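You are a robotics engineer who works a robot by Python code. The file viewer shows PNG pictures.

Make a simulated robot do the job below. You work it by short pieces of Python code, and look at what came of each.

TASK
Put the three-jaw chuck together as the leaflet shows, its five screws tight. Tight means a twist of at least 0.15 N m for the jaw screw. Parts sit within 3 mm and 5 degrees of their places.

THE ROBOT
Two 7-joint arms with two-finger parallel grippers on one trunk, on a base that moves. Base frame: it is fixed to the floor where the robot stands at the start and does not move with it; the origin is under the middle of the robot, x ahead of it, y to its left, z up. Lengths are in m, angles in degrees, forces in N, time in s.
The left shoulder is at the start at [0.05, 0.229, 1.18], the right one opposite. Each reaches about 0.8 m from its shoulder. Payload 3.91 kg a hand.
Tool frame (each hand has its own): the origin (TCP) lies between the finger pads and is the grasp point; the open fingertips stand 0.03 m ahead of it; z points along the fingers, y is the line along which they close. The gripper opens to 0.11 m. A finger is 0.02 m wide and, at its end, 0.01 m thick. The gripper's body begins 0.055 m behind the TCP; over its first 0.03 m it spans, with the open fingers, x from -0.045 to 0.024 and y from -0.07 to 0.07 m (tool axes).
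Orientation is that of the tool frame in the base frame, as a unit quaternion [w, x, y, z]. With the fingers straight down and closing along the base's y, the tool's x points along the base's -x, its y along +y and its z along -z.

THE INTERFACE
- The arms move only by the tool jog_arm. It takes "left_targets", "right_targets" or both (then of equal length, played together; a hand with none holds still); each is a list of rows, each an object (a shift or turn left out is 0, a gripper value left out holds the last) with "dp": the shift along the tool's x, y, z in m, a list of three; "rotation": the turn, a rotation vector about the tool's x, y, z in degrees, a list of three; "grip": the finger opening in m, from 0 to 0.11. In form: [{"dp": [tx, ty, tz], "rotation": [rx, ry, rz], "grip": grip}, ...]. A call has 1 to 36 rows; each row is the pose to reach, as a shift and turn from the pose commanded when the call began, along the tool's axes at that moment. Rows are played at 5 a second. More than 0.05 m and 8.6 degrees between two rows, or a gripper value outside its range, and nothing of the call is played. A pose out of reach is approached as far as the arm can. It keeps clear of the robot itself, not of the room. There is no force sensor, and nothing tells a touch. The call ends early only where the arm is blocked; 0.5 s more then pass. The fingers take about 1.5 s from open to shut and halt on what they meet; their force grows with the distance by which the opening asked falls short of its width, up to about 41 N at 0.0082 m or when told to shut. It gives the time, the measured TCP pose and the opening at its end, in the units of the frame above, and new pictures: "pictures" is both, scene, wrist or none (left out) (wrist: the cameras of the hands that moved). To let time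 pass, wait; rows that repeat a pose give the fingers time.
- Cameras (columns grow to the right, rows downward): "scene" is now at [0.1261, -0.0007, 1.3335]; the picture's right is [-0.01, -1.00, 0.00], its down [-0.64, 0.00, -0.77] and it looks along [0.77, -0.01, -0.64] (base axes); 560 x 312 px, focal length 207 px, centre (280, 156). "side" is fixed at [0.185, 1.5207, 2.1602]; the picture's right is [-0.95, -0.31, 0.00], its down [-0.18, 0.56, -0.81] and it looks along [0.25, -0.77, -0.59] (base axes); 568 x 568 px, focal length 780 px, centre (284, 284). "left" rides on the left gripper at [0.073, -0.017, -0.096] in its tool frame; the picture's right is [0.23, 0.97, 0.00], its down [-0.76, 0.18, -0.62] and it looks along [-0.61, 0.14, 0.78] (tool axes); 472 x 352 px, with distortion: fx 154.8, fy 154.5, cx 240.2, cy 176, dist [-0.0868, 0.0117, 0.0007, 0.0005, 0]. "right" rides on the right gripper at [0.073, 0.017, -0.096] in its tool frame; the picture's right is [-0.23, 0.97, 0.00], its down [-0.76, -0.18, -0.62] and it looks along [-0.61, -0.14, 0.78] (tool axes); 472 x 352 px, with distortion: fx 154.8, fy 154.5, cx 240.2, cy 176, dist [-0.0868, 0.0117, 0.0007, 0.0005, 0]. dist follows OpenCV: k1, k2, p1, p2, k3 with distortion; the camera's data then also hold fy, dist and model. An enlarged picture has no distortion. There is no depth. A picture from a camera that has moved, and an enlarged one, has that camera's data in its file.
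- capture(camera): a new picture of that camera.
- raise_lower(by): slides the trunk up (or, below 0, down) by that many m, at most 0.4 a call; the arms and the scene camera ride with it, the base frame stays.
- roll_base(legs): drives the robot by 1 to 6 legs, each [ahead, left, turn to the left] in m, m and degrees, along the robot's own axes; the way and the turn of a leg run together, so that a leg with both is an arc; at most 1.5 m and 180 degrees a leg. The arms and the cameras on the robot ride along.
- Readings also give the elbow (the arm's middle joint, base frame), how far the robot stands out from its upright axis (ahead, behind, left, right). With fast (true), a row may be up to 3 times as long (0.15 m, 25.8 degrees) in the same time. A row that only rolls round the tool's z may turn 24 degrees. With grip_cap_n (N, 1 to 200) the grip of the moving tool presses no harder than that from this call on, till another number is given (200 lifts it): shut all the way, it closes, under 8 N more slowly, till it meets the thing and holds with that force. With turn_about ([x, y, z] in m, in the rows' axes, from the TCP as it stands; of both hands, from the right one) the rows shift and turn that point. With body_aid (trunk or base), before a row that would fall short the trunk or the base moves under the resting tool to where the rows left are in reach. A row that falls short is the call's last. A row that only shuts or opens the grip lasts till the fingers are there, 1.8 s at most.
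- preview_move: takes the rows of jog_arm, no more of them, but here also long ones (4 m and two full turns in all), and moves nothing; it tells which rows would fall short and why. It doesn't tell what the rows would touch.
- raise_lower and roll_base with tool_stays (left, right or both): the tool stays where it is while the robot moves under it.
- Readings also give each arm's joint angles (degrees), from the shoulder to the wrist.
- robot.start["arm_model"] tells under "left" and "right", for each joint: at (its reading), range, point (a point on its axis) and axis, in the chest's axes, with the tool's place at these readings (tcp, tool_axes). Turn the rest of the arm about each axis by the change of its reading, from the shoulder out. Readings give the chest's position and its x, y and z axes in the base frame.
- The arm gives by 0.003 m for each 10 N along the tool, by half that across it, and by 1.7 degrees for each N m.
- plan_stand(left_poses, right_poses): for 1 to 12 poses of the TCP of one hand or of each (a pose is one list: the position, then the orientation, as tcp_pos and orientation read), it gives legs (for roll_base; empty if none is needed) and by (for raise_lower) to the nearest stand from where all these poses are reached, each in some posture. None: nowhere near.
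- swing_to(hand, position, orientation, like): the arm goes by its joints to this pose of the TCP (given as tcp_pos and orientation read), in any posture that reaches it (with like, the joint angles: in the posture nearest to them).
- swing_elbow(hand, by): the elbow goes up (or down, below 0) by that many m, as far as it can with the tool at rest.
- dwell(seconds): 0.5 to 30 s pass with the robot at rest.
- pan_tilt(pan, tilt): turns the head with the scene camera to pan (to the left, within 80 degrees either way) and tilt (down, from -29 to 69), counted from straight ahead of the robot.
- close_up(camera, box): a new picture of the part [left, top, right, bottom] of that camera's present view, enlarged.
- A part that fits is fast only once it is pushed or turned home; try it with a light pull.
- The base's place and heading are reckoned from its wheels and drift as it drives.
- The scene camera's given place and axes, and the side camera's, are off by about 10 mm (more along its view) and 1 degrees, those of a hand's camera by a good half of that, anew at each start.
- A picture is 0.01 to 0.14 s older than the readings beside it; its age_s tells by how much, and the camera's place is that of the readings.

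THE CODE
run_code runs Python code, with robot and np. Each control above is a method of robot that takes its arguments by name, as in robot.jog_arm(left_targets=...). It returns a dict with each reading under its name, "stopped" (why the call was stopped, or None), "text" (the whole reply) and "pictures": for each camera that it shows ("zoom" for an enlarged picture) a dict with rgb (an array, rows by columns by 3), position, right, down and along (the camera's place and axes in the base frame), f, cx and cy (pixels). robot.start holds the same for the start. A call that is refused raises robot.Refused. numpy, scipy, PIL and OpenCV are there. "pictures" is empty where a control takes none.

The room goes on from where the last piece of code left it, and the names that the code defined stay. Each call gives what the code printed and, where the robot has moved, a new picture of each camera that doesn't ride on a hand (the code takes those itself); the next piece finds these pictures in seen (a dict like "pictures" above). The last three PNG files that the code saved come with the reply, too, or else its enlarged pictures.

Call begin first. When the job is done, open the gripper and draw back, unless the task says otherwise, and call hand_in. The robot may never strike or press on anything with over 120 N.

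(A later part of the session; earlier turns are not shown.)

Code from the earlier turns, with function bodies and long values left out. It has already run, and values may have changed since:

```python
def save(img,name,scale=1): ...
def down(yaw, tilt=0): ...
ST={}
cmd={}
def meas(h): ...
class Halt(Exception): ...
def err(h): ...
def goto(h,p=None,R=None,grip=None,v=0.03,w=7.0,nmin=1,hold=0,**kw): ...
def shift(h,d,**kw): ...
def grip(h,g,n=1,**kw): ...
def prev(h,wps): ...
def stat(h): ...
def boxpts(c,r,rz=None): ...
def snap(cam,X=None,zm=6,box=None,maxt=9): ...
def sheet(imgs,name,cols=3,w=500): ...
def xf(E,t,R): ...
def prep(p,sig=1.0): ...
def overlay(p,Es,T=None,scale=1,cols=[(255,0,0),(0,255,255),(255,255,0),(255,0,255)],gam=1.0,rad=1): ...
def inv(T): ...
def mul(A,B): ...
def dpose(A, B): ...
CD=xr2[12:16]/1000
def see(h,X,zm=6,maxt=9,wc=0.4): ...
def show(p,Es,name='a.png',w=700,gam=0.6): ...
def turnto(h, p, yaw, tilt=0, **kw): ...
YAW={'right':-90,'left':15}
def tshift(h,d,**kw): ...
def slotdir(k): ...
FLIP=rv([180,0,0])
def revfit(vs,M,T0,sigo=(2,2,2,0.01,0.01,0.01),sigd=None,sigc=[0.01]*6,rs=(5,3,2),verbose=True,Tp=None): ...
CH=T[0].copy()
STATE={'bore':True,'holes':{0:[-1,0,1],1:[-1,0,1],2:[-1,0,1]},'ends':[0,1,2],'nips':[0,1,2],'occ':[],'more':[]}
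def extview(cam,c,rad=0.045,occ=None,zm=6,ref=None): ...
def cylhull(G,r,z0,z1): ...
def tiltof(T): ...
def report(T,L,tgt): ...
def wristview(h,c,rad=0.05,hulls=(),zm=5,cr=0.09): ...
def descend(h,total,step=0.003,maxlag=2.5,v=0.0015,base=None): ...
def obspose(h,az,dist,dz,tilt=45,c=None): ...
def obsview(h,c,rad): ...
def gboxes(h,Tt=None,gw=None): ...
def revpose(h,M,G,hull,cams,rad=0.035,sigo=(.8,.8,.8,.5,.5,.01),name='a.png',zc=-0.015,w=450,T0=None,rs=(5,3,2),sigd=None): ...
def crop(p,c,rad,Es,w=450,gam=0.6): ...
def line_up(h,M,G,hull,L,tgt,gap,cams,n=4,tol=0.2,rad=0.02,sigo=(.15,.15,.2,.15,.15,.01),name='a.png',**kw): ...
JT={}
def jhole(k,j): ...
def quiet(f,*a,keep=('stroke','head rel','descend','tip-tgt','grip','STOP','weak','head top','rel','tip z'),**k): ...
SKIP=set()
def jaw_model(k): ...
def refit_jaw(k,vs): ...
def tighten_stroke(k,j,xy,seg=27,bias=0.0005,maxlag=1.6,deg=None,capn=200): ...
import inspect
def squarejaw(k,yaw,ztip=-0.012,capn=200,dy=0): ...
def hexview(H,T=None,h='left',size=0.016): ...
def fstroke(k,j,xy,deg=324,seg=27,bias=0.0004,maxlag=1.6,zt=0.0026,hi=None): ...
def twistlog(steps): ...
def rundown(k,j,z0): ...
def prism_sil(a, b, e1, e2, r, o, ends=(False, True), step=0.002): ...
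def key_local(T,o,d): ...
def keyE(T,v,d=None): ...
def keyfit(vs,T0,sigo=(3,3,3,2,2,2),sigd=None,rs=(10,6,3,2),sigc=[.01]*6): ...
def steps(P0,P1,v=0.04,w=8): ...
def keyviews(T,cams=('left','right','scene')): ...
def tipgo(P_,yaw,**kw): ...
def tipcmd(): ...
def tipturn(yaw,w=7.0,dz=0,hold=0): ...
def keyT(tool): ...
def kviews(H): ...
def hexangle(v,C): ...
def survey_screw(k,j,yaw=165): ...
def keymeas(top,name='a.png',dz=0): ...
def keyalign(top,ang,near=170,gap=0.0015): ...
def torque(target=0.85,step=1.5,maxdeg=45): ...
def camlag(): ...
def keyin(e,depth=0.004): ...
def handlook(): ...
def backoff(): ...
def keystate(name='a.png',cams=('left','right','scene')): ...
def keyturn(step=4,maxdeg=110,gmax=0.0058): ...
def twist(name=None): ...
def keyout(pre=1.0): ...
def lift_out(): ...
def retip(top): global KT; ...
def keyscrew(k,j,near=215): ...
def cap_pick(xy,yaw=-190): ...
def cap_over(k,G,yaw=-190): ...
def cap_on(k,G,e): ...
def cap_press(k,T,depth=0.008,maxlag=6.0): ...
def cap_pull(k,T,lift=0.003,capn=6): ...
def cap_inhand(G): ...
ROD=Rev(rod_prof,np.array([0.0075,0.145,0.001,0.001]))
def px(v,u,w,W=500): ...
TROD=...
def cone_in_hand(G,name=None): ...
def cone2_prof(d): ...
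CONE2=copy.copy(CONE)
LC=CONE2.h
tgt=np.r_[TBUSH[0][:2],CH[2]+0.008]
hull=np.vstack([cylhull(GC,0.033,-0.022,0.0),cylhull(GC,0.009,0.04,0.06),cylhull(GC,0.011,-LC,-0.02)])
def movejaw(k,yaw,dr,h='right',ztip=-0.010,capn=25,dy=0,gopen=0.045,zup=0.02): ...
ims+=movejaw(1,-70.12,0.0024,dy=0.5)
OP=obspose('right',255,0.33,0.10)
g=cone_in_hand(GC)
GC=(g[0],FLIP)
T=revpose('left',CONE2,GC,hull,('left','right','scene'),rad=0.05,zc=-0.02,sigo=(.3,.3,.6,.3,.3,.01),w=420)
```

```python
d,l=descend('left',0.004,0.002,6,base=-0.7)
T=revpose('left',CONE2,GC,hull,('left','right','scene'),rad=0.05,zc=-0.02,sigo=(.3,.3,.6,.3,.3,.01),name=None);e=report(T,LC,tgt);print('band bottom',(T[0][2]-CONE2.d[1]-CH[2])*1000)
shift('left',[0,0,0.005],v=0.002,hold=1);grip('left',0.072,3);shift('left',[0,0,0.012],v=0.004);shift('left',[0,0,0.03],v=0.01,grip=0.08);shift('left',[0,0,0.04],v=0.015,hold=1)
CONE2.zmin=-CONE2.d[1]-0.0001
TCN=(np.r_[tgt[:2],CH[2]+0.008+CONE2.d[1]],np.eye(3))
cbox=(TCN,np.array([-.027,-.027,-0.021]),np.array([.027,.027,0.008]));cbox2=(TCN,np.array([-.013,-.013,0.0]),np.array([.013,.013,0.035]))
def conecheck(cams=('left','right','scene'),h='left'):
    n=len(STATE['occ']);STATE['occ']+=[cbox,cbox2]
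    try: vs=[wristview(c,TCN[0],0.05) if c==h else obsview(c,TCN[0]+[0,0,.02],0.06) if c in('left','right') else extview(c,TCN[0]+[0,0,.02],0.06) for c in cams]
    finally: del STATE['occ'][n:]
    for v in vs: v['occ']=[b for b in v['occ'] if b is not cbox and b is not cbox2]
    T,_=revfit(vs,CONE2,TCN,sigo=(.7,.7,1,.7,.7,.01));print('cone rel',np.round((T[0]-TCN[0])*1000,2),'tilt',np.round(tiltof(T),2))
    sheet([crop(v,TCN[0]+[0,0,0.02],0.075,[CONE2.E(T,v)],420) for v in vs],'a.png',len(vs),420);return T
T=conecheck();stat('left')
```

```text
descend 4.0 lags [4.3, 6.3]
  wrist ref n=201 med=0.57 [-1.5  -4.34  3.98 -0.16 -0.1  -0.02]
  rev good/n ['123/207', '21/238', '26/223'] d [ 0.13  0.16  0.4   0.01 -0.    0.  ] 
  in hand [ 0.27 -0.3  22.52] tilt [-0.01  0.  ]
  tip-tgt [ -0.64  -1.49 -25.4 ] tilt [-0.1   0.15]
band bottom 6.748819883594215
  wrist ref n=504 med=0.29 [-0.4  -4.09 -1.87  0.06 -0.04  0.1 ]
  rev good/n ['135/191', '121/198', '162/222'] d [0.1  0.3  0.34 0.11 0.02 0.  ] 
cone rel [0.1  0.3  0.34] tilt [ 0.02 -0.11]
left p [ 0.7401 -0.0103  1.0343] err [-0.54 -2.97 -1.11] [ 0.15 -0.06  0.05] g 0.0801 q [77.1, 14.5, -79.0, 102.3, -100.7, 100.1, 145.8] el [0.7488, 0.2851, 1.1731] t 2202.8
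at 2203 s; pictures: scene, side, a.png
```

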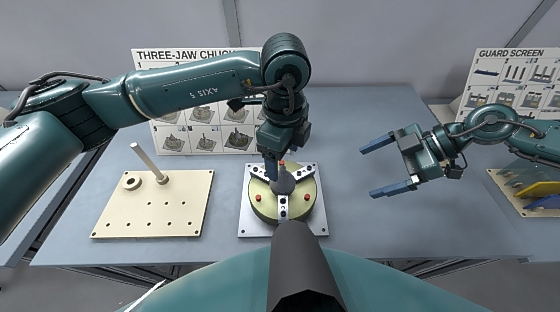

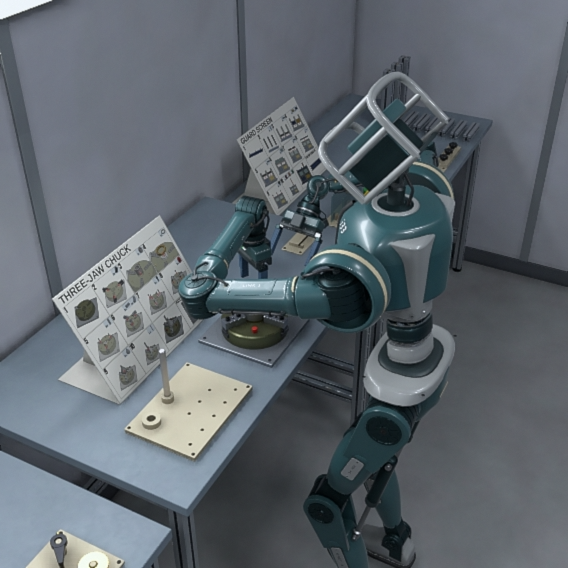

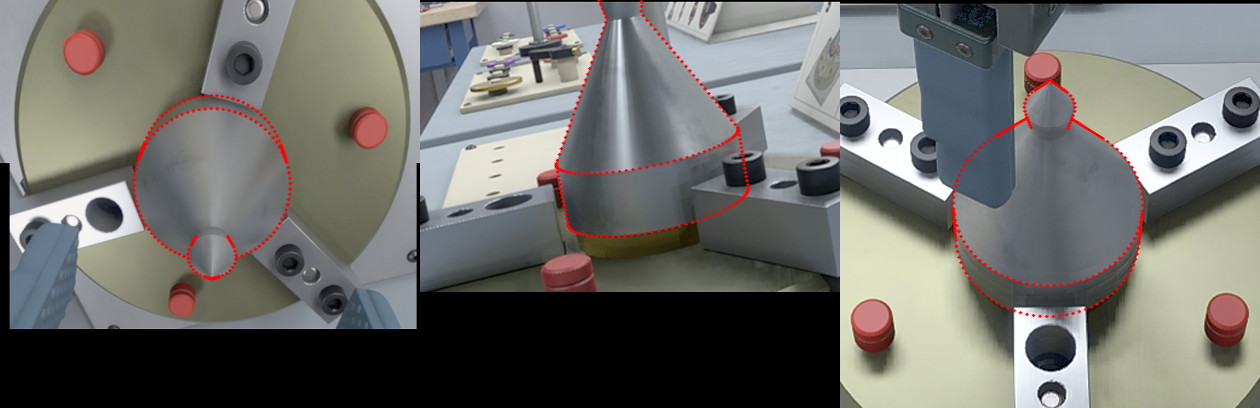

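```python
STATE['occ']+=[cbox,cbox2]
OP=obspose('right',255,0.38,0.15);turnto('right',OP[0],-285,45)
def jawhome(k,yaw,dr,dy=0):
    c=JT[k][0]+slotdir(k)*0.008
    turnto('left',[*cmd['left'][0][:2],1.045],YAW['left']);turnto('left',[*c[:2],1.045],yaw,grip=0.045)
    ims=movejaw(k,yaw,dr,h='left',dy=dy);shift('left',[0,0,1.045-cmd['left'][0][2]],v=0.02);return ims
ims=jawhome(2,229.88,-0.0028,dy=0.8)
ims+=jawhome(1,109.88,-0.0038,dy=0.3)
sheet(ims,'a.png',4,350)
```

```text
wrist ref n=105 med=0.21 [-0.44 -3.41 -1.47  0.1  -0.   -0.24]
gw 0.024 moved 0.54
  wrist ref n=99 med=0.26 [-1.44 -2.05 -1.86  0.03 -0.05 -0.11]
  coarse 0.74 [1.2 1.8 0. ] 0
  fit n [54, 35] / 60 med px [0.34, 0.21] d [-0.01 -0.18  0.07  0.    0.    0.13]
  jaw 2 rel [-0.73  0.26  0.17  0.    0.   -1.85]
  wrist ref n=108 med=0.29 [-0.65 -1.32 -1.28 -0.11  0.14  0.11]
gw 0.0237 moved -0.57
  wrist ref n=120 med=0.22 [-0.54 -1.52 -0.42  0.04  0.02 -0.1 ]
  coarse 0.65 [ 0.6 -2.1  0. ] 0
  fit n [57, 40] / 60 med px [0.31, 0.29] d [0.03 0.21 0.06 0.   0.   0.25]
  jaw 1 rel [-1.1  -0.16  0.48  0.    0.   -0.42]
at 2227 s; pictures: scene, side, a.png
```

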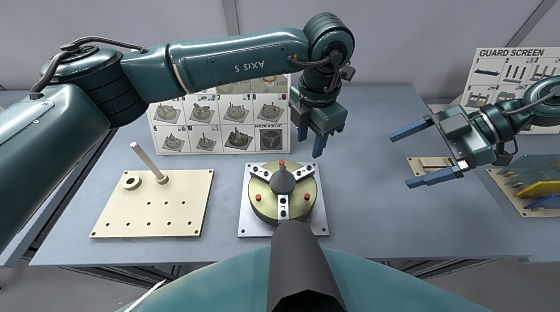

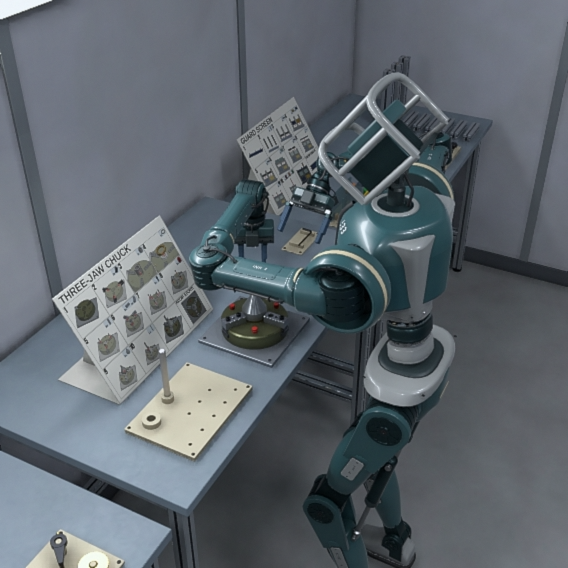

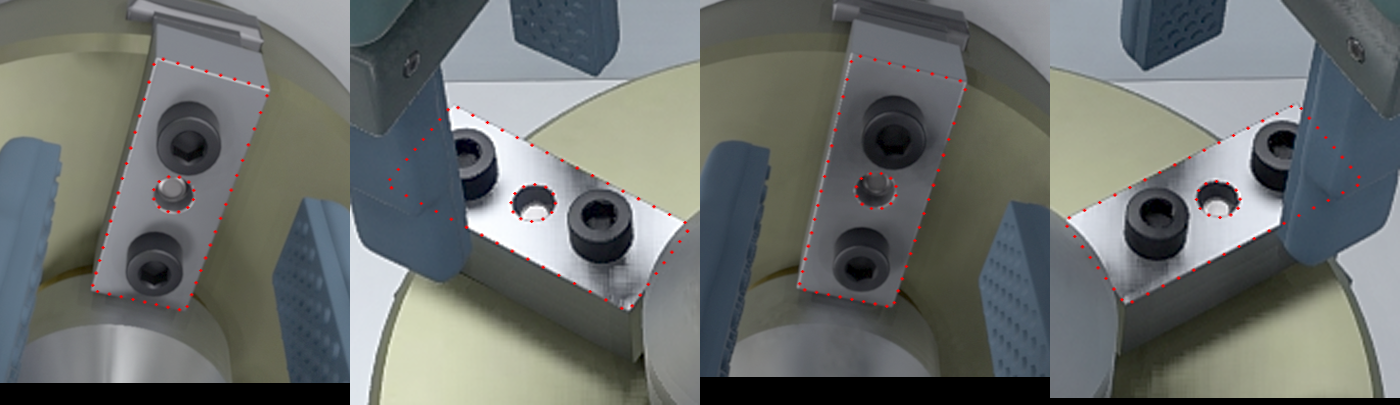

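```python
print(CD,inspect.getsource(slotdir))
def pushhome(k,yaw,zc=-0.017,tilt=25,r0=0.102,rend=0.0885):
    h='left';u=slotdir(k);R=down(yaw,tilt)
    def P(r,z): return CH+u*r+[0,0,z]-R@[-0.01,0,0.03]
    turnto(h,[*cmd[h][0][:2],max(1.045,cmd[h][0][2])],YAW[h]);turnto(h,[*P(r0,0)[:2],1.045],yaw,grip=0.0,grip_cap_n=15)
    turnto(h,P(r0+0.004,0.04),yaw,tilt,v=0.015);turnto(h,P(r0,zc),yaw,tilt,v=0.008)
    p=quiet(wristview,h,CH+u*0.085,0.03,keep=('weak',));off=dpose(cmd[h],p['tool'])[:3]/1000;print('off',np.round(off*1000,1))
    b=err(h)[0]@u;L=[]
    for r in np.arange(0.097,rend-1e-6,-0.0012):
        goto(h,P(r,zc)-off,v=0.0015,hold=1);L.append((round(r*1000,1),round(float(err(h)[0]@u-b),1)))
        if L[-1][1]>2.4: break
    print('push',[(float(a),c) for a,c in L]);ps=snap('scene',boxpts(CH+u*0.085,0.04,0.03),6)
    goto(h,P(r0+0.003,zc),v=0.004);turnto(h,P(r0+0.004,0.04),yaw,tilt,v=0.01)
    c=JT[k][0];turnto(h,[*(c+u*0.015)[:2],0.99],yaw,0,grip=0.05)
    SKIP.clear();SKIP.add(k);vs=[wristview(h,c,0.04),extview('scene',c,0.04),obsview('right',c,0.04)];JT[k]=(JT[k][0]-u*0.0005,JT[k][1]);refit_jaw(k,vs);SKIP.clear()
    shift(h,[0,0,0.055],v=0.02)
    return [ps['rgb']]+[crop(v,JT[k][0],0.04,[xf(jaw_model(k)(None),*JT[k])],350) for v in vs]
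sheet(pushhome(1,109.88),'a.png',4,350)
```

```text
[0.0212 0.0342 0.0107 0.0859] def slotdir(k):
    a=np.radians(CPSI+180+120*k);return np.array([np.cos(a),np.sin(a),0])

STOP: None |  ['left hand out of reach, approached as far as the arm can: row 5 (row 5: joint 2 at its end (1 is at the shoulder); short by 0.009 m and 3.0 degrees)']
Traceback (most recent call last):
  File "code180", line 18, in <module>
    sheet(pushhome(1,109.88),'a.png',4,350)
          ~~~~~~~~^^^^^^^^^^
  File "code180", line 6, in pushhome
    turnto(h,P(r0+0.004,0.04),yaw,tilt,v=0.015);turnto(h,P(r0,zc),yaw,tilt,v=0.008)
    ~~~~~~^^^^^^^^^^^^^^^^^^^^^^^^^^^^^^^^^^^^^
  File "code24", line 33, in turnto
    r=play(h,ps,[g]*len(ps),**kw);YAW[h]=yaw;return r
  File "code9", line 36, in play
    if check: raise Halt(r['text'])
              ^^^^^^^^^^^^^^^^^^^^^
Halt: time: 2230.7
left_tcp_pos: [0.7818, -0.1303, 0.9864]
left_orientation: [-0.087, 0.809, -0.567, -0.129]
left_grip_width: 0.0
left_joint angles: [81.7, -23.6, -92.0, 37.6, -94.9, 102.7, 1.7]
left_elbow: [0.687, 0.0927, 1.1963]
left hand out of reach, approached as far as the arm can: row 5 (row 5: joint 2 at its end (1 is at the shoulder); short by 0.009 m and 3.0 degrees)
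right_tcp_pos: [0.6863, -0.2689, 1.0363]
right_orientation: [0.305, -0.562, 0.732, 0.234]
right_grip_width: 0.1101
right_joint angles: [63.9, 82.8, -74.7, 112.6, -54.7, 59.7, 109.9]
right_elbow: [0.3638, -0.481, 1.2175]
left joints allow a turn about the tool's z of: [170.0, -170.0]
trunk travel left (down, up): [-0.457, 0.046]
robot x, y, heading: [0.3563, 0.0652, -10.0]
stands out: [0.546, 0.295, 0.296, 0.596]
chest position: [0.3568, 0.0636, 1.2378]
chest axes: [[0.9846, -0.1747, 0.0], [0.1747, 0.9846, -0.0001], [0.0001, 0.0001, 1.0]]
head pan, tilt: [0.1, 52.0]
at 2231 s; pictures: scene, side
```

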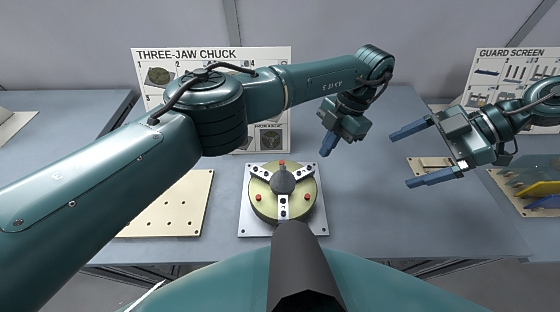

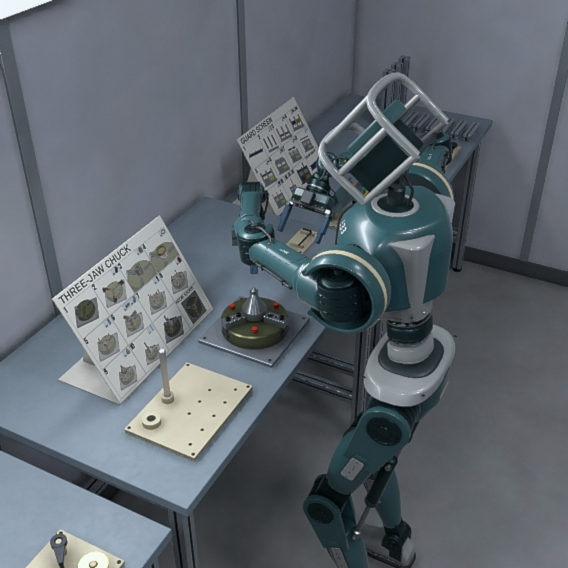

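```python
YAW['left']=110
turnto('left',[0.775,-0.10,1.045],110,0,v=0.015);turnto('left',[0.77,0.03,1.05],200)
def pushhome(k,yaw,h='left',zc=-0.017,tilt=25,r0=0.102,rend=0.0885,obs=True):
    u=slotdir(k);R=down(yaw,tilt)
    def P(r,z): return CH+u*r+[0,0,z]-R@[-0.01,0,0.03]
    turnto(h,[*cmd[h][0][:2],max(1.045,cmd[h][0][2])],YAW[h]);turnto(h,[*P(r0,0)[:2],1.045],yaw,grip=0.0,grip_cap_n=15)
    t=prev(h,[(P(r0+0.004,0.04),R),(P(r0,zc),R),(P(rend,zc),R)])
    if 'short' in t: raise Halt(t)
    turnto(h,P(r0+0.004,0.04),yaw,tilt,v=0.015);turnto(h,P(r0,zc),yaw,tilt,v=0.008)
    p=quiet(wristview,h,CH+u*0.085,0.03,keep=('weak','ref'));off=dpose(cmd[h],p['tool'])[:3]/1000
    b=err(h)[0]@u;L=[]
    for r in np.arange(0.097,rend-1e-6,-0.0012):
        goto(h,P(r,zc)-off,v=0.0015,hold=1);L.append((round(r*1000,1),round(float(err(h)[0]@u-b),1)))
        if L[-1][1]>2.4: break
    print('push',[(float(a),c) for a,c in L]);ps=snap(h,boxpts(CH+u*0.088+[0,0,-0.005],0.03,0.03),6)
    goto(h,P(r0+0.003,zc),v=0.004);turnto(h,P(r0+0.004,0.04),yaw,tilt,v=0.01)
    c=JT[k][0];turnto(h,[*(c+u*0.015)[:2],0.99],yaw,0,grip=0.05)
    SKIP.clear();SKIP.add(k);vs=[wristview(h,c,0.04),extview('scene',c,0.04)]+([obsview('right',c,0.04)] if obs else []);JT[k]=(JT[k][0]-u*0.0005,JT[k][1]);refit_jaw(k,vs);SKIP.clear()
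    shift(h,[0,0,0.055],v=0.02)
    return [ps['rgb']]+[crop(v,JT[k][0],0.04,[xf(jaw_model(k)(None),*JT[k])],350) for v in vs]
sheet(pushhome(2,229.88,tilt=20),'a.png',4,350)
```

```text
wrist ref n=16 med=0.07 [ 1.44 -0.92  0.22 -0.   -0.2  -0.05]
push [(97.0, 0.3), (95.8, 0.8), (94.6, -0.7), (93.4, -1.0), (92.2, -0.2), (91.0, 0.9), (89.8, 0.4), (88.6, 1.5)]
  wrist ref n=103 med=0.29 [ 1.23 -0.1   0.83  0.1  -0.18 -0.09]
  coarse 0.59 [0.3 0.3 0. ] 0
  fit n [54, 46, 12] / 60 med px [0.44, 0.33, 0.22] d [-0.04 -0.05 -0.14  0.    0.    0.08]
  jaw 2 rel [-0.59  0.3   0.03  0.    0.   -1.77]
at 2251 s; pictures: scene, side, a.png
```

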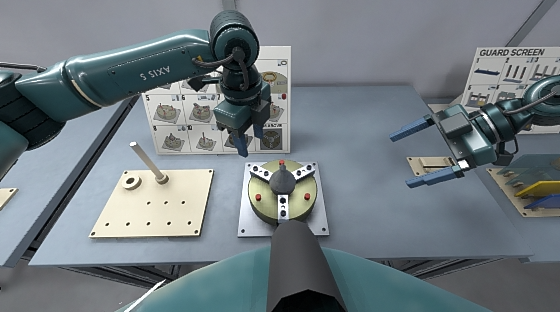

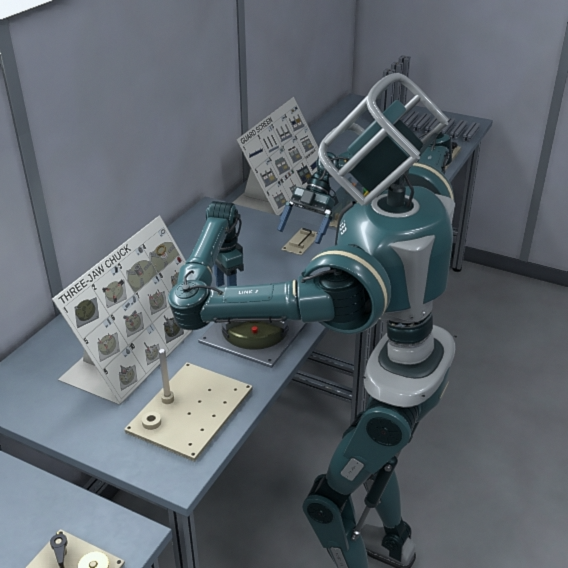

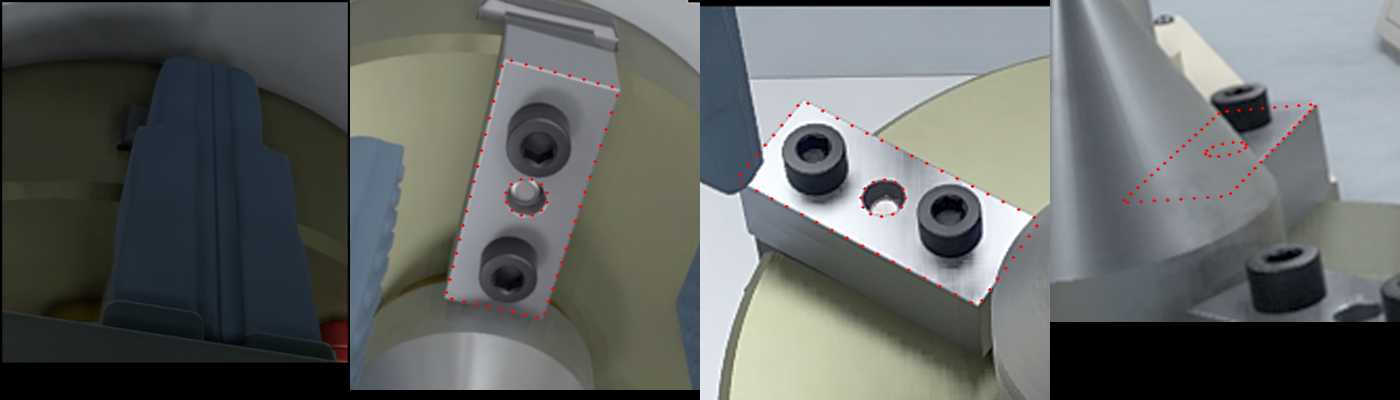

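```python
turnto('left',[0.70,0.07,1.05],90)
sheet(pushhome(0,-10.12,tilt=18,rend=0.085),'a.png',4,350)
```

```text
wrist ref n=26 med=0.09 [ 1.37  1.01 -0.46  0.02 -0.09  0.03]
push [(97.0, 1.4), (95.8, 1.2), (94.6, 1.9), (93.4, 1.6), (92.2, 2.6)]
  wrist ref n=115 med=0.11 [ 1.4   0.79 -0.07  0.1  -0.07 -0.08]
  coarse 0.87 [ 0.3 -0.3  0. ] 0
  fit n [67, 51, 68] / 72 med px [0.2, 0.32, 0.61] d [0.11 0.06 0.04 0.   0.   0.15]
  jaw 0 rel [-1.37  0.07  0.35  0.    0.   -0.02]
at 2271 s; pictures: scene, side, a.png
```

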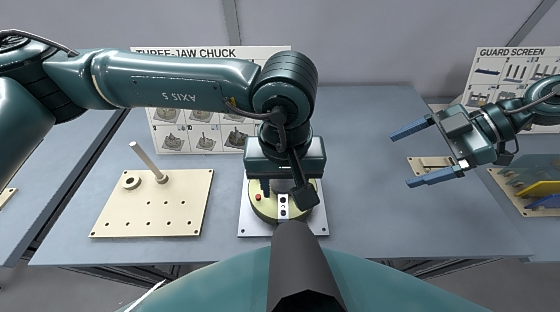

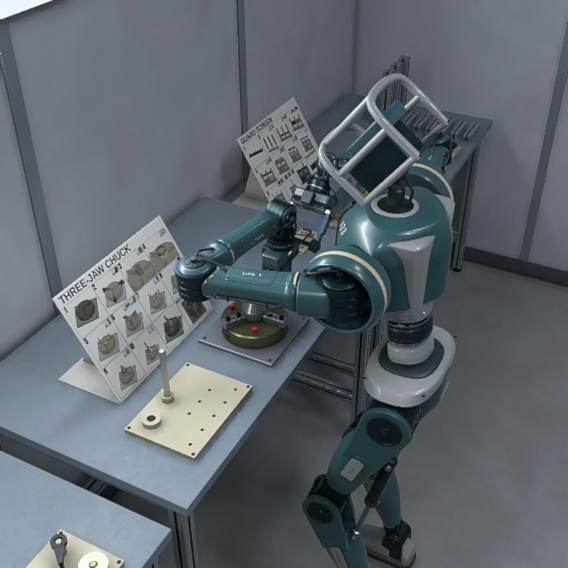

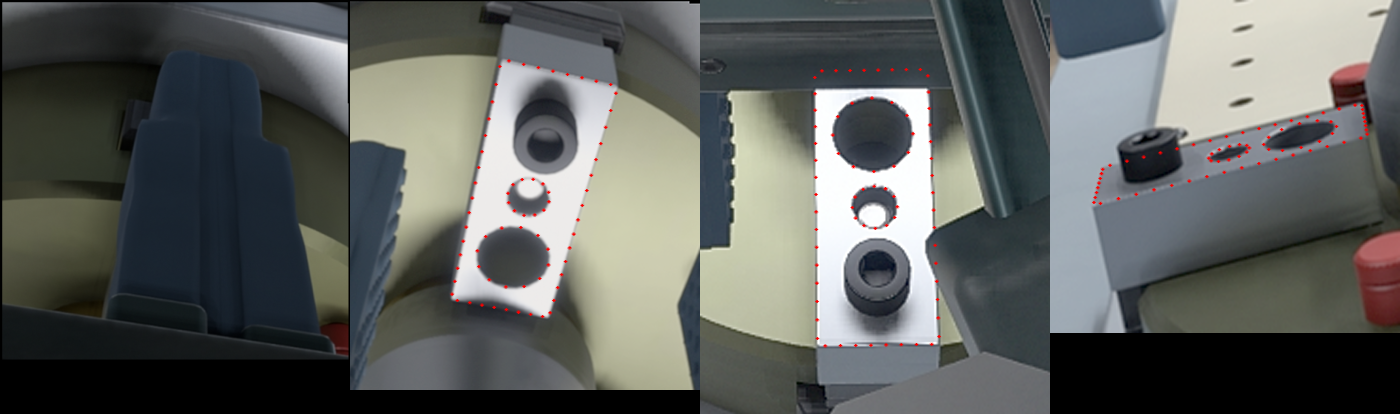

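```python
src=inspect.getsource(pushhome).replace("if L[-1][1]>2.4: break","if len(L)>3 and L[-1][1]-np.mean([l[1] for l in L[:3]])>2.6: break").replace("np.arange(0.097,rend","np.arange(0.098,rend")
exec(src)
ims=pushhome(0,-10.12,tilt=18,rend=0.086)
turnto('left',[0.68,0.15,1.06],-10);turnto('left',[0.68,0.30,1.08],-10)
turnto('right',[0.70,-0.24,1.05],-285,0);turnto('right',[0.75,-0.16,1.05],-250)
ims+=pushhome(1,-250.12,h='right',tilt=20,rend=0.086,obs=False)
sheet(ims,'a.png',4,350)
```

```text
wrist ref n=26 med=0.09 [ 1.54  1.58 -1.2   0.11 -0.05 -0.1 ]
push [(98.0, -0.5), (96.8, -1.0), (95.6, -0.5), (94.4, -0.8), (93.2, -0.5), (92.0, 0.4), (90.8, 1.1), (89.6, 0.9), (88.4, 2.1)]
  wrist ref n=115 med=0.12 [ 1.49  0.9  -1.57  0.06 -0.19 -0.27]
  coarse 0.84 [ 0.9 -0.3  0. ] 0
  fit n [69, 52, 68] / 72 med px [0.33, 0.29, 0.54] d [ 0.26  0.08  0.04  0.    0.   -0.08]
  jaw 0 rel [ 0.31  0.06  0.4   0.    0.   -0.1 ]
  wrist ref n=45 med=0.32 [-0.98 -0.89  1.21  0.18  0.09 -0.12]
push [(98.0, -0.5), (96.8, 0.2), (95.6, -0.8), (94.4, -1.9), (93.2, -0.7), (92.0, 0.1), (90.8, 0.7), (89.6, 1.6), (88.4, 1.6), (87.2, 2.7)]
  wrist ref n=81 med=0.17 [-0.04 -1.68  0.49 -0.   -0.25 -0.18]
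  coarse 0.77 [-0.   0.3  0. ] 0
  fit n [53, 49] / 60 med px [0.42, 0.28] d [ 0.09  0.1  -0.19  0.    0.   -0.23]
  jaw 1 rel [-0.25 -0.38  0.29  0.    0.   -0.65]
at 2311 s; pictures: scene, side, a.png
```

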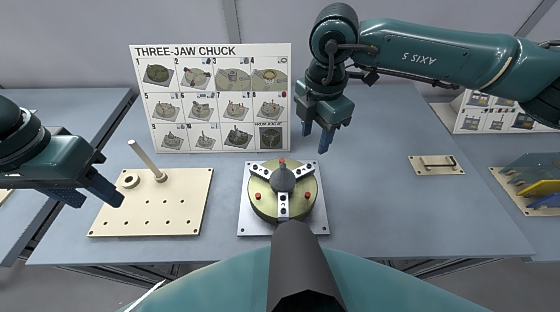

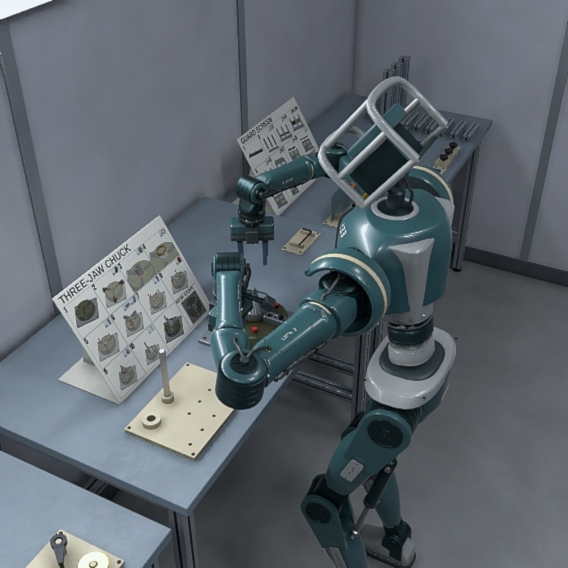

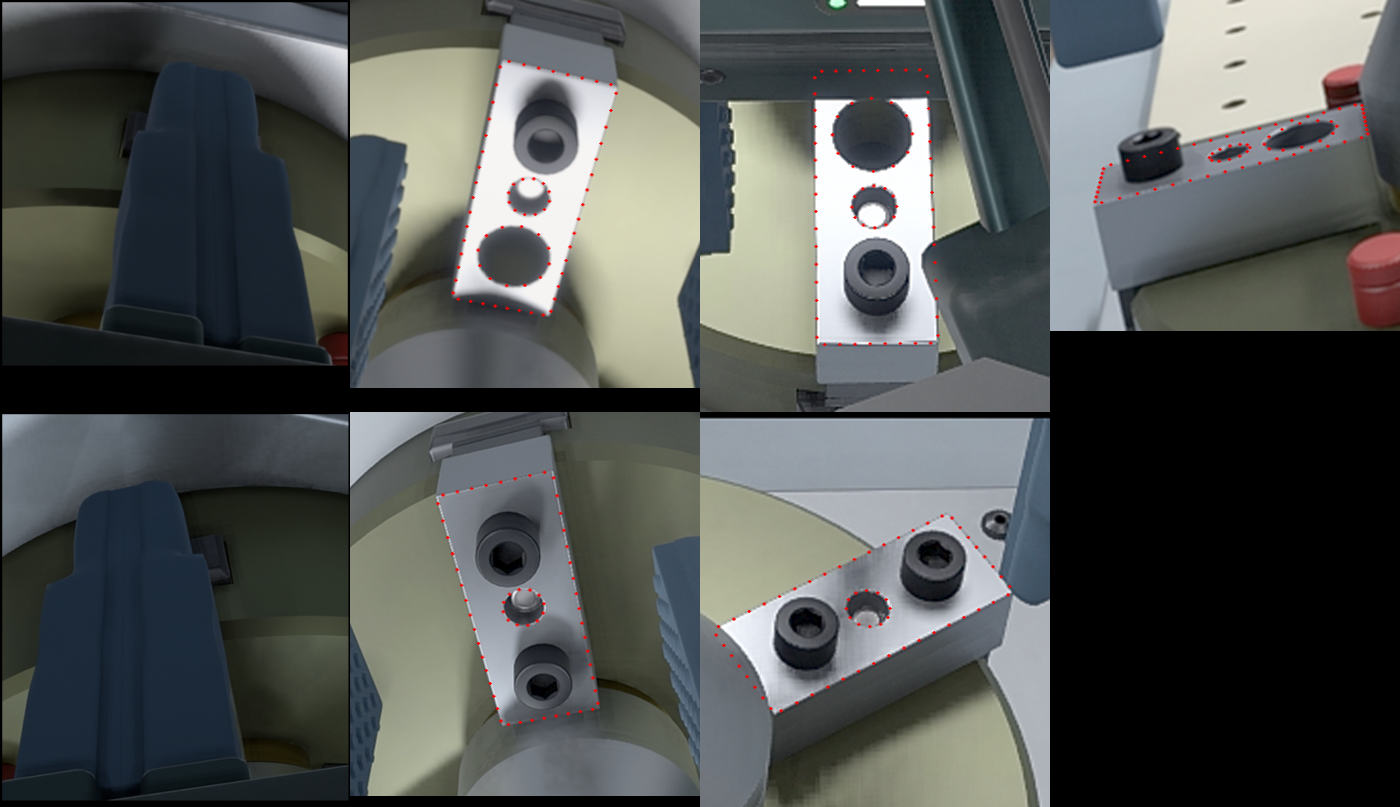

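```python
turnto('right',[0.70,-0.24,1.06],-285,0,grip=0.11)
OP=obspose('right',250,0.33,0.12,c=np.r_[jhole(0,-1)[:2],CH[2]]);print(OP[0]);turnto('right',OP[0],-290,45)
turnto('left',[0.78,0.31,1.08],-10,grip=0.04);turnto('left',[*TROD[0][:2],1.075],-10,v=0.02)
ROD.zmin=-0.12;ROD.h=0.15
p=see('left',np.vstack([boxpts(TROD[0],0.015,0.005),boxpts(TROD[0]-[0,0,0.14],0.02,0.005)]),6);prep(p)
T,_=revfit([p],ROD,TROD,sigo=(2,2,.3,.1,.1,.01),rs=(10,6,3,2));print(T[0])
turnto('left',[*T[0][:2],1.075],-10);turnto('left',[*T[0][:2],TROD[0][2]+0.003],-10,v=0.008)
p=see('left',np.vstack([boxpts(TROD[0],0.015,0.005),boxpts(TROD[0]-[0,0,0.14],0.02,0.005)]),6);prep(p)
T,_=revfit([p],ROD,T,sigo=(1.5,1.5,.3,.1,.1,.01),rs=(10,6,3,2));G=mul(inv(p['tool']),T);print('in tool',np.round(G[0]*1000,2));show(p,[ROD.E(T,p)],'a.png',450)
```

```text
[ 0.637  -0.206   1.0075]
  rev good/n ['37/63'] d [-0.95 -0.61  0.42 -0.06  0.11  0.  ] 
[0.8475 0.3109 1.0161]
  rev good/n ['50/64'] d [-1.49  0.92 -0.23 -0.15 -0.06  0.  ] 
in tool [2.29 0.12 3.12]
at 2320 s; pictures: scene, side, a.png
```

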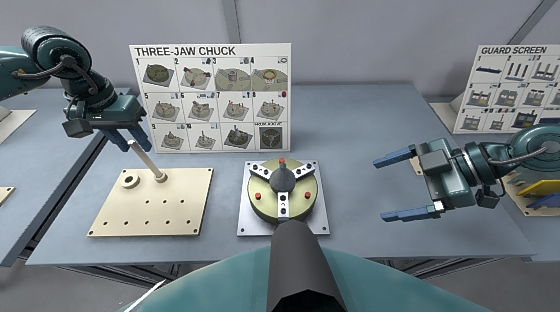

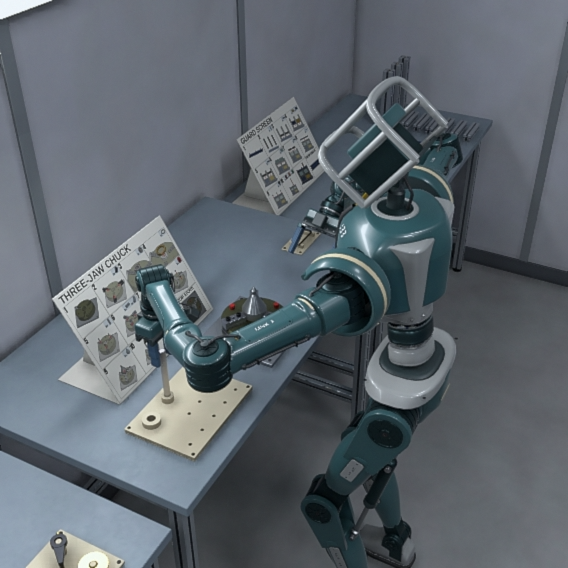

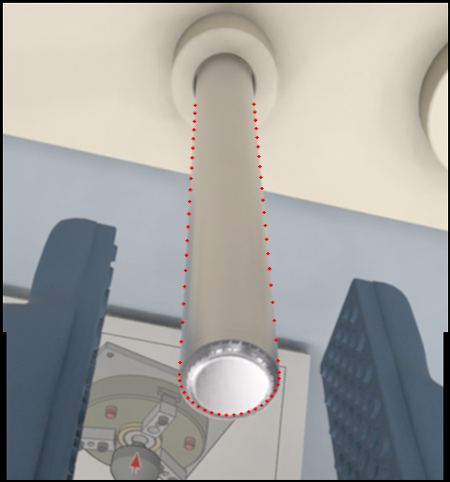

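```python
tshift('left',[0.0013,0.0001,0],hold=1)
print(grip('left',0.0,3,grip_cap_n=30));stat('left')
if not 0.012<ST['left_grip_width']<0.0165: raise Halt('no rod')
shift('left',[0,0,0.01],v=0.002,hold=1);print(np.round(err('left')[0],1));shift('left',[0,0,0.035],v=0.005,hold=1);print(np.round(err('left')[0],1))
ps=snap('scene',boxpts([0.848,0.311,0.90],0.03,0.05),6);save(ps['rgb'],'b.png',450/ps['rgb'].shape[1])
shift('left',[0,0,0.04],v=0.01)
turnto('left',[0.76,0.28,1.105],0,v=0.015);turnto('left',[0.70,0.17,1.105],170,v=0.015,w=6)
HB=jhole(0,-1);print(HB)
turnto('left',[HB[0],HB[1]+0.05,1.105],170,v=0.012);stat('left')
GR=(np.array([0.0005,0,0.003]),FLIP);T=mul(meas('left'),GR);X=np.vstack([boxpts(T[0],0.02,0.01),boxpts(T[0]-[0,0,0.17],0.03,0.01)])
vs=[see('left',X,6),see('right',X,6),snap('scene',X,6)]
ROD.zmin=-9;ROD.d[1]=0.154
sheet([overlay(v,[ROD.E(T,v)],scale=400/v['rgb'].shape[1],gam=0.6) for v in vs],'a.png',3,400)
```

```text
0.0151
left p [0.8479 0.3119 1.0205] err [1.63 0.66 1.81] [ 0.09 -0.24 -0.33] g 0.0151 q [79.9, 65.7, -81.2, 105.0, -94.3, 90.6, -141.3] el [0.636, 0.5238, 1.2079] t 2322.2
[ 2.1 -1.  -0.3]
[ 0.3 -0.9  0.5]
[ 0.6939 -0.0012  0.9227]
left p [0.6932 0.0479 1.1049] err [-0.7 -0.9 -0.1] [ 0.11 -0.01 -0.21] g 0.0151 q [98.8, 25.3, -86.0, 118.6, -79.4, 93.1, 93.7] el [0.7469, 0.3427, 1.2764] t 2337.6
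at 2338 s; pictures: scene, side, b.png, a.png
```

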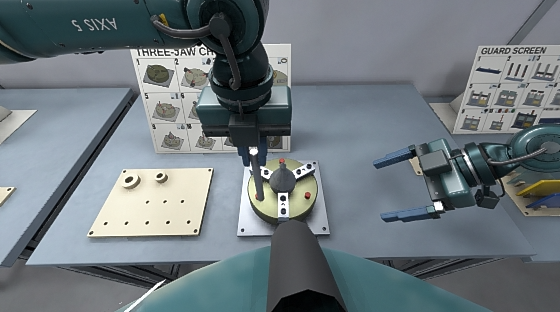

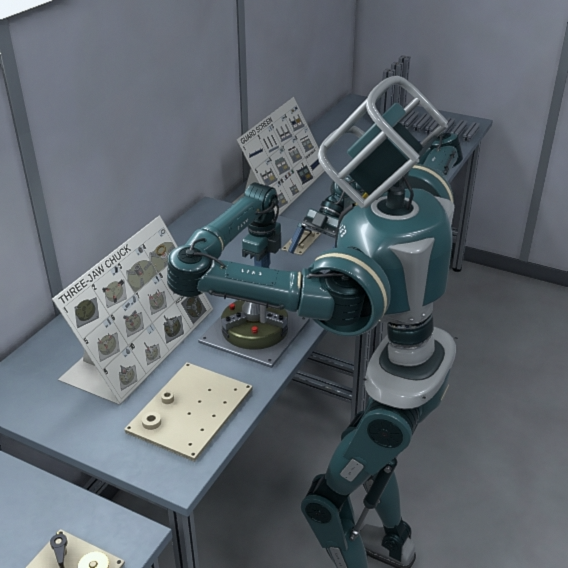

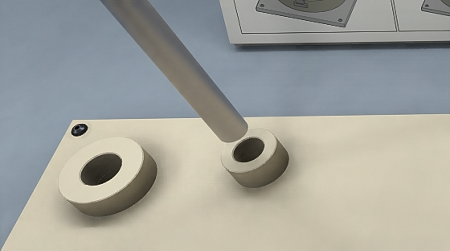

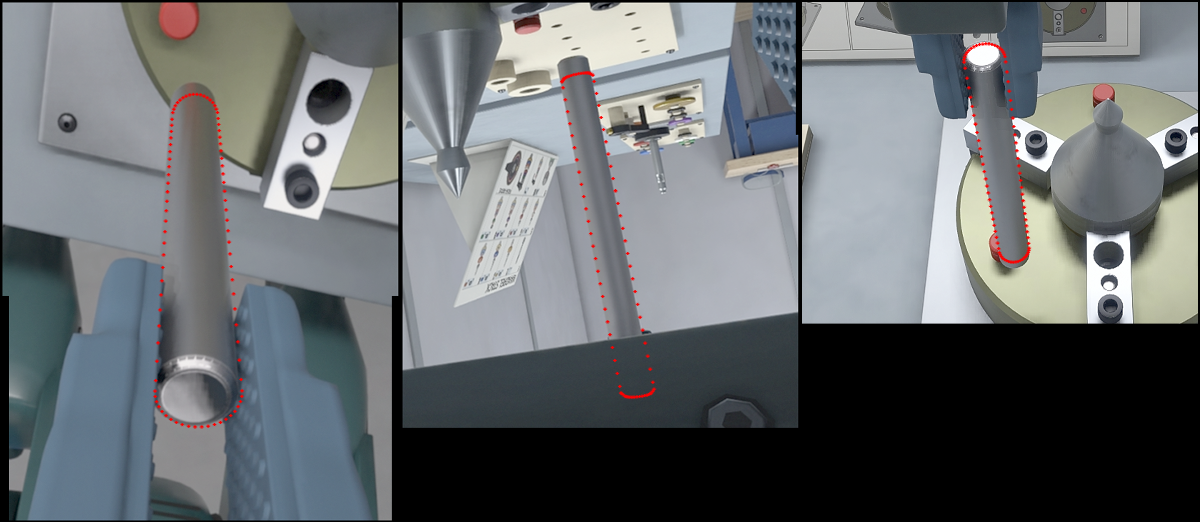

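```python
for v in vs: prep(v);v['occ']=gboxes('left')+STATE['occ']
ROD.d[1]=0.161
T,d=revfit(vs,ROD,(T[0]-[0,0,0.001],T[1]),sigo=(1.5,1.5,1.5,.5,.5,.01),sigd=(.2,3,.3,.5),rs=(10,6,3,2),sigc=(.4,.4,.4,.06,.06,.06));ROD.d=d;ROD.h=LR=d[1]
GR=mul(inv(vs[0]['tool']),T);print(np.round(GR[0]*1000,2),tiltof(T),T[0][2]-LR-CH[2]);GR=(GR[0],FLIP)
hullr=cylhull(GR,0.0085,-LR,0.0)
SKIP.clear();SKIP.add(0)
turnto('left',[HB[0],HB[1],1.105],170,v=0.008)
T=revpose('left',ROD,GR,hullr,('left','right','scene'),rad=0.03,zc=-LR+0.006,sigo=(.7,.7,.7,.4,.4,.01),w=400);report(T,LR,HB)
refit_jaw(0,revpose.vs);print(jhole(0,-1))
```

```text
rev good/n ['54/90', '54/88', '66/90'] d [ 0.84  0.65  0.72  0.01 -0.08  0.  ] [  7.66 162.95   1.36   1.56]
[ 0.95 -0.11  3.12] [-0.0915 -0.1202] 0.03668483890798191
  wrist ref n=487 med=0.30 [-0.48  0.18 -0.26  0.    0.05 -0.18]
  rev good/n ['31/90', '30/85', '54/90'] d [-0.2   0.14 -0.23  0.03 -0.22  0.  ] 
  in hand [ 0.73 -0.21  3.35] tilt [-0.21  0.07]
  tip-tgt [ 0.76  0.34 15.77] tilt [-0.17 -0.03]
  coarse 0.63 [-0. -0.  0.] 0
  fit n [37, 58, 54] / 72 med px [0.35, 0.5, 0.3] d [ 0.04  0.09 -0.1   0.    0.    0.03]
  jaw 0 rel [ 0.33  0.16  0.29  0.    0.   -0.08]
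[ 0.6939 -0.0011  0.9226]
at 2339 s; pictures: scene, side, a.png
```

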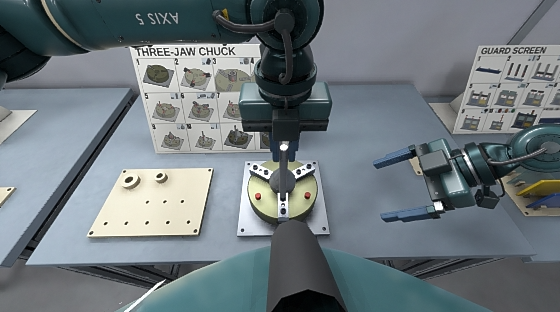

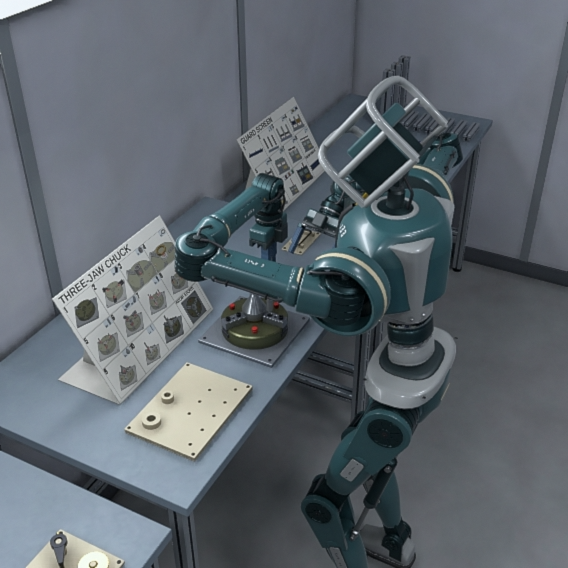

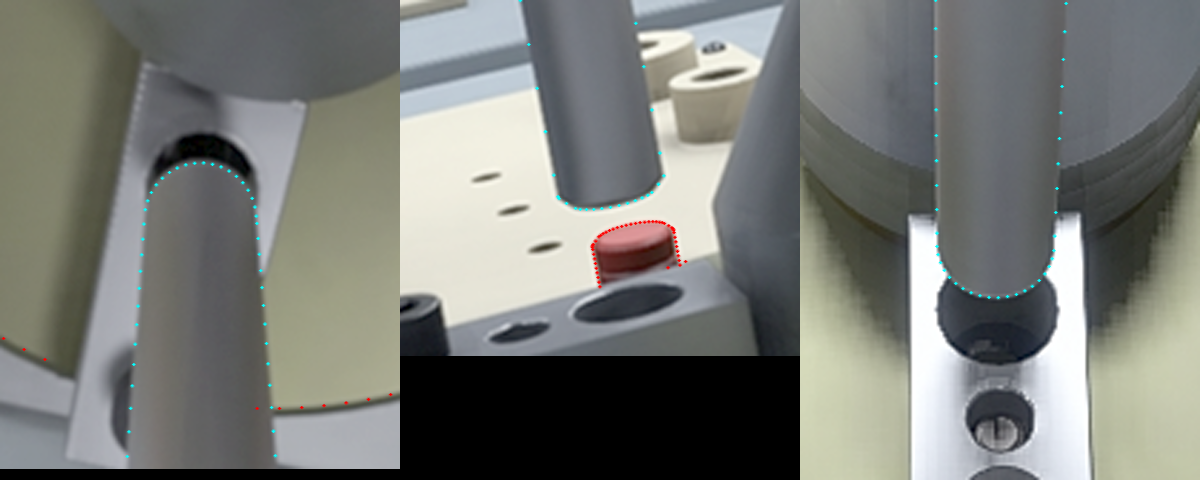

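```python
HB=jhole(0,-1);GR=(revpose.G[0],revpose.G[1])
T,e=line_up('left',ROD,GR,hullr,LR,HB,0.0025,('left','right','scene'),rad=0.025,sigo=(.3,.3,.3,.2,.2,.01),name='b.png')
if np.hypot(*e[:2])>0.0007: raise Halt('off')
zb=err('left')[0][2]
d,l=descend('left',e[2]+0.022,0.003,2.8,base=-0.3)
T=revpose('left',ROD,GR,hullr,('left','right','scene'),rad=0.035,zc=-LR+0.03,sigo=(.5,.5,.5,.3,.3,.01),w=400);report(T,LR,HB);stat('left')
```

```text
wrist ref n=473 med=0.28 [-0.46  0.19 -0.32 -0.01  0.05 -0.16]
  rev good/n ['31/90', '29/85', '54/90'] d [-0.07 -0.    0.04  0.01 -0.01  0.  ] 
  in hand [ 0.66 -0.19  3.31] tilt [-0.22  0.08]
  tip-tgt [ 0.7   0.24 15.85] tilt [-0.18 -0.03]
  wrist ref n=470 med=0.28 [-0.75  0.52 -0.53 -0.03  0.1  -0.19]
  rev good/n ['32/90', '30/87', '51/90'] d [-0.08  0.12 -0.16 -0.03  0.    0.  ] 
  in hand [ 0.63 -0.31  3.51] tilt [-0.21  0.04]
  tip-tgt [-0.17  0.38  4.75] tilt [-0.12  0.04]
  wrist ref n=472 med=0.29 [-0.76  0.76 -0.47 -0.05  0.11 -0.18]
  rev good/n ['37/90', '23/87', '51/90'] d [-0.15  0.11 -0.32 -0.03 -0.04  0.  ] 
  in hand [ 0.57 -0.29  3.67] tilt [-0.26  0.04]
  tip-tgt [-0.07  0.36  2.85] tilt [-0.15  0.05]
  wrist ref n=474 med=0.28 [ 0.37  0.69 -0.29 -0.02  0.14 -0.19]
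  rev good/n ['37/90', '27/87', '52/90'] d [-0.02  0.08 -0.16 -0.03  0.03  0.  ] 
  in hand [ 0.7  -0.29  3.51] tilt [-0.19  0.03]
  tip-tgt [0.95 0.16 3.2 ] tilt [-0.05  0.02]
  wrist ref n=470 med=0.26 [-0.12  1.01 -0.99 -0.04  0.09 -0.18]
  rev good/n ['39/90', '25/87', '52/90'] d [-0.14  0.1  -0.26 -0.02 -0.01  0.  ] 
  in hand [ 0.58 -0.28  3.61] tilt [-0.23  0.05]
  tip-tgt [0.07 0.37 2.39] tilt [-0.14  0.03]
descend 24.4 lags [0.2, -0.1, -0.8, -0.8, -0.9, -1.0, 0.8, 1.2, 1.6]
  wrist ref n=502 med=0.32 [-0.07  0.22  1.15 -0.05 -0.1  -0.22]
  rev good/n ['29/90', '16/88', '31/90'] d [0.03 0.04 0.28 0.04 0.27 0.  ] 
  in hand [ 0.76 -0.26  3.07] tilt [0.06 0.05]
  tip-tgt [  0.05  -0.36 -19.31] tilt [-0.05 -0.01]
left p [ 0.6921 -0.0019  1.0694] err [-1.02 -0.08  1.27] [-0.02 -0.23 -0.33] g 0.0151 q [95.4, 15.9, -89.9, 111.7, -84.7, 89.7, 95.5] el [0.7575, 0.2907, 1.2602] t 2348.2
at 2348 s; pictures: scene, side, b.png, a.png
```

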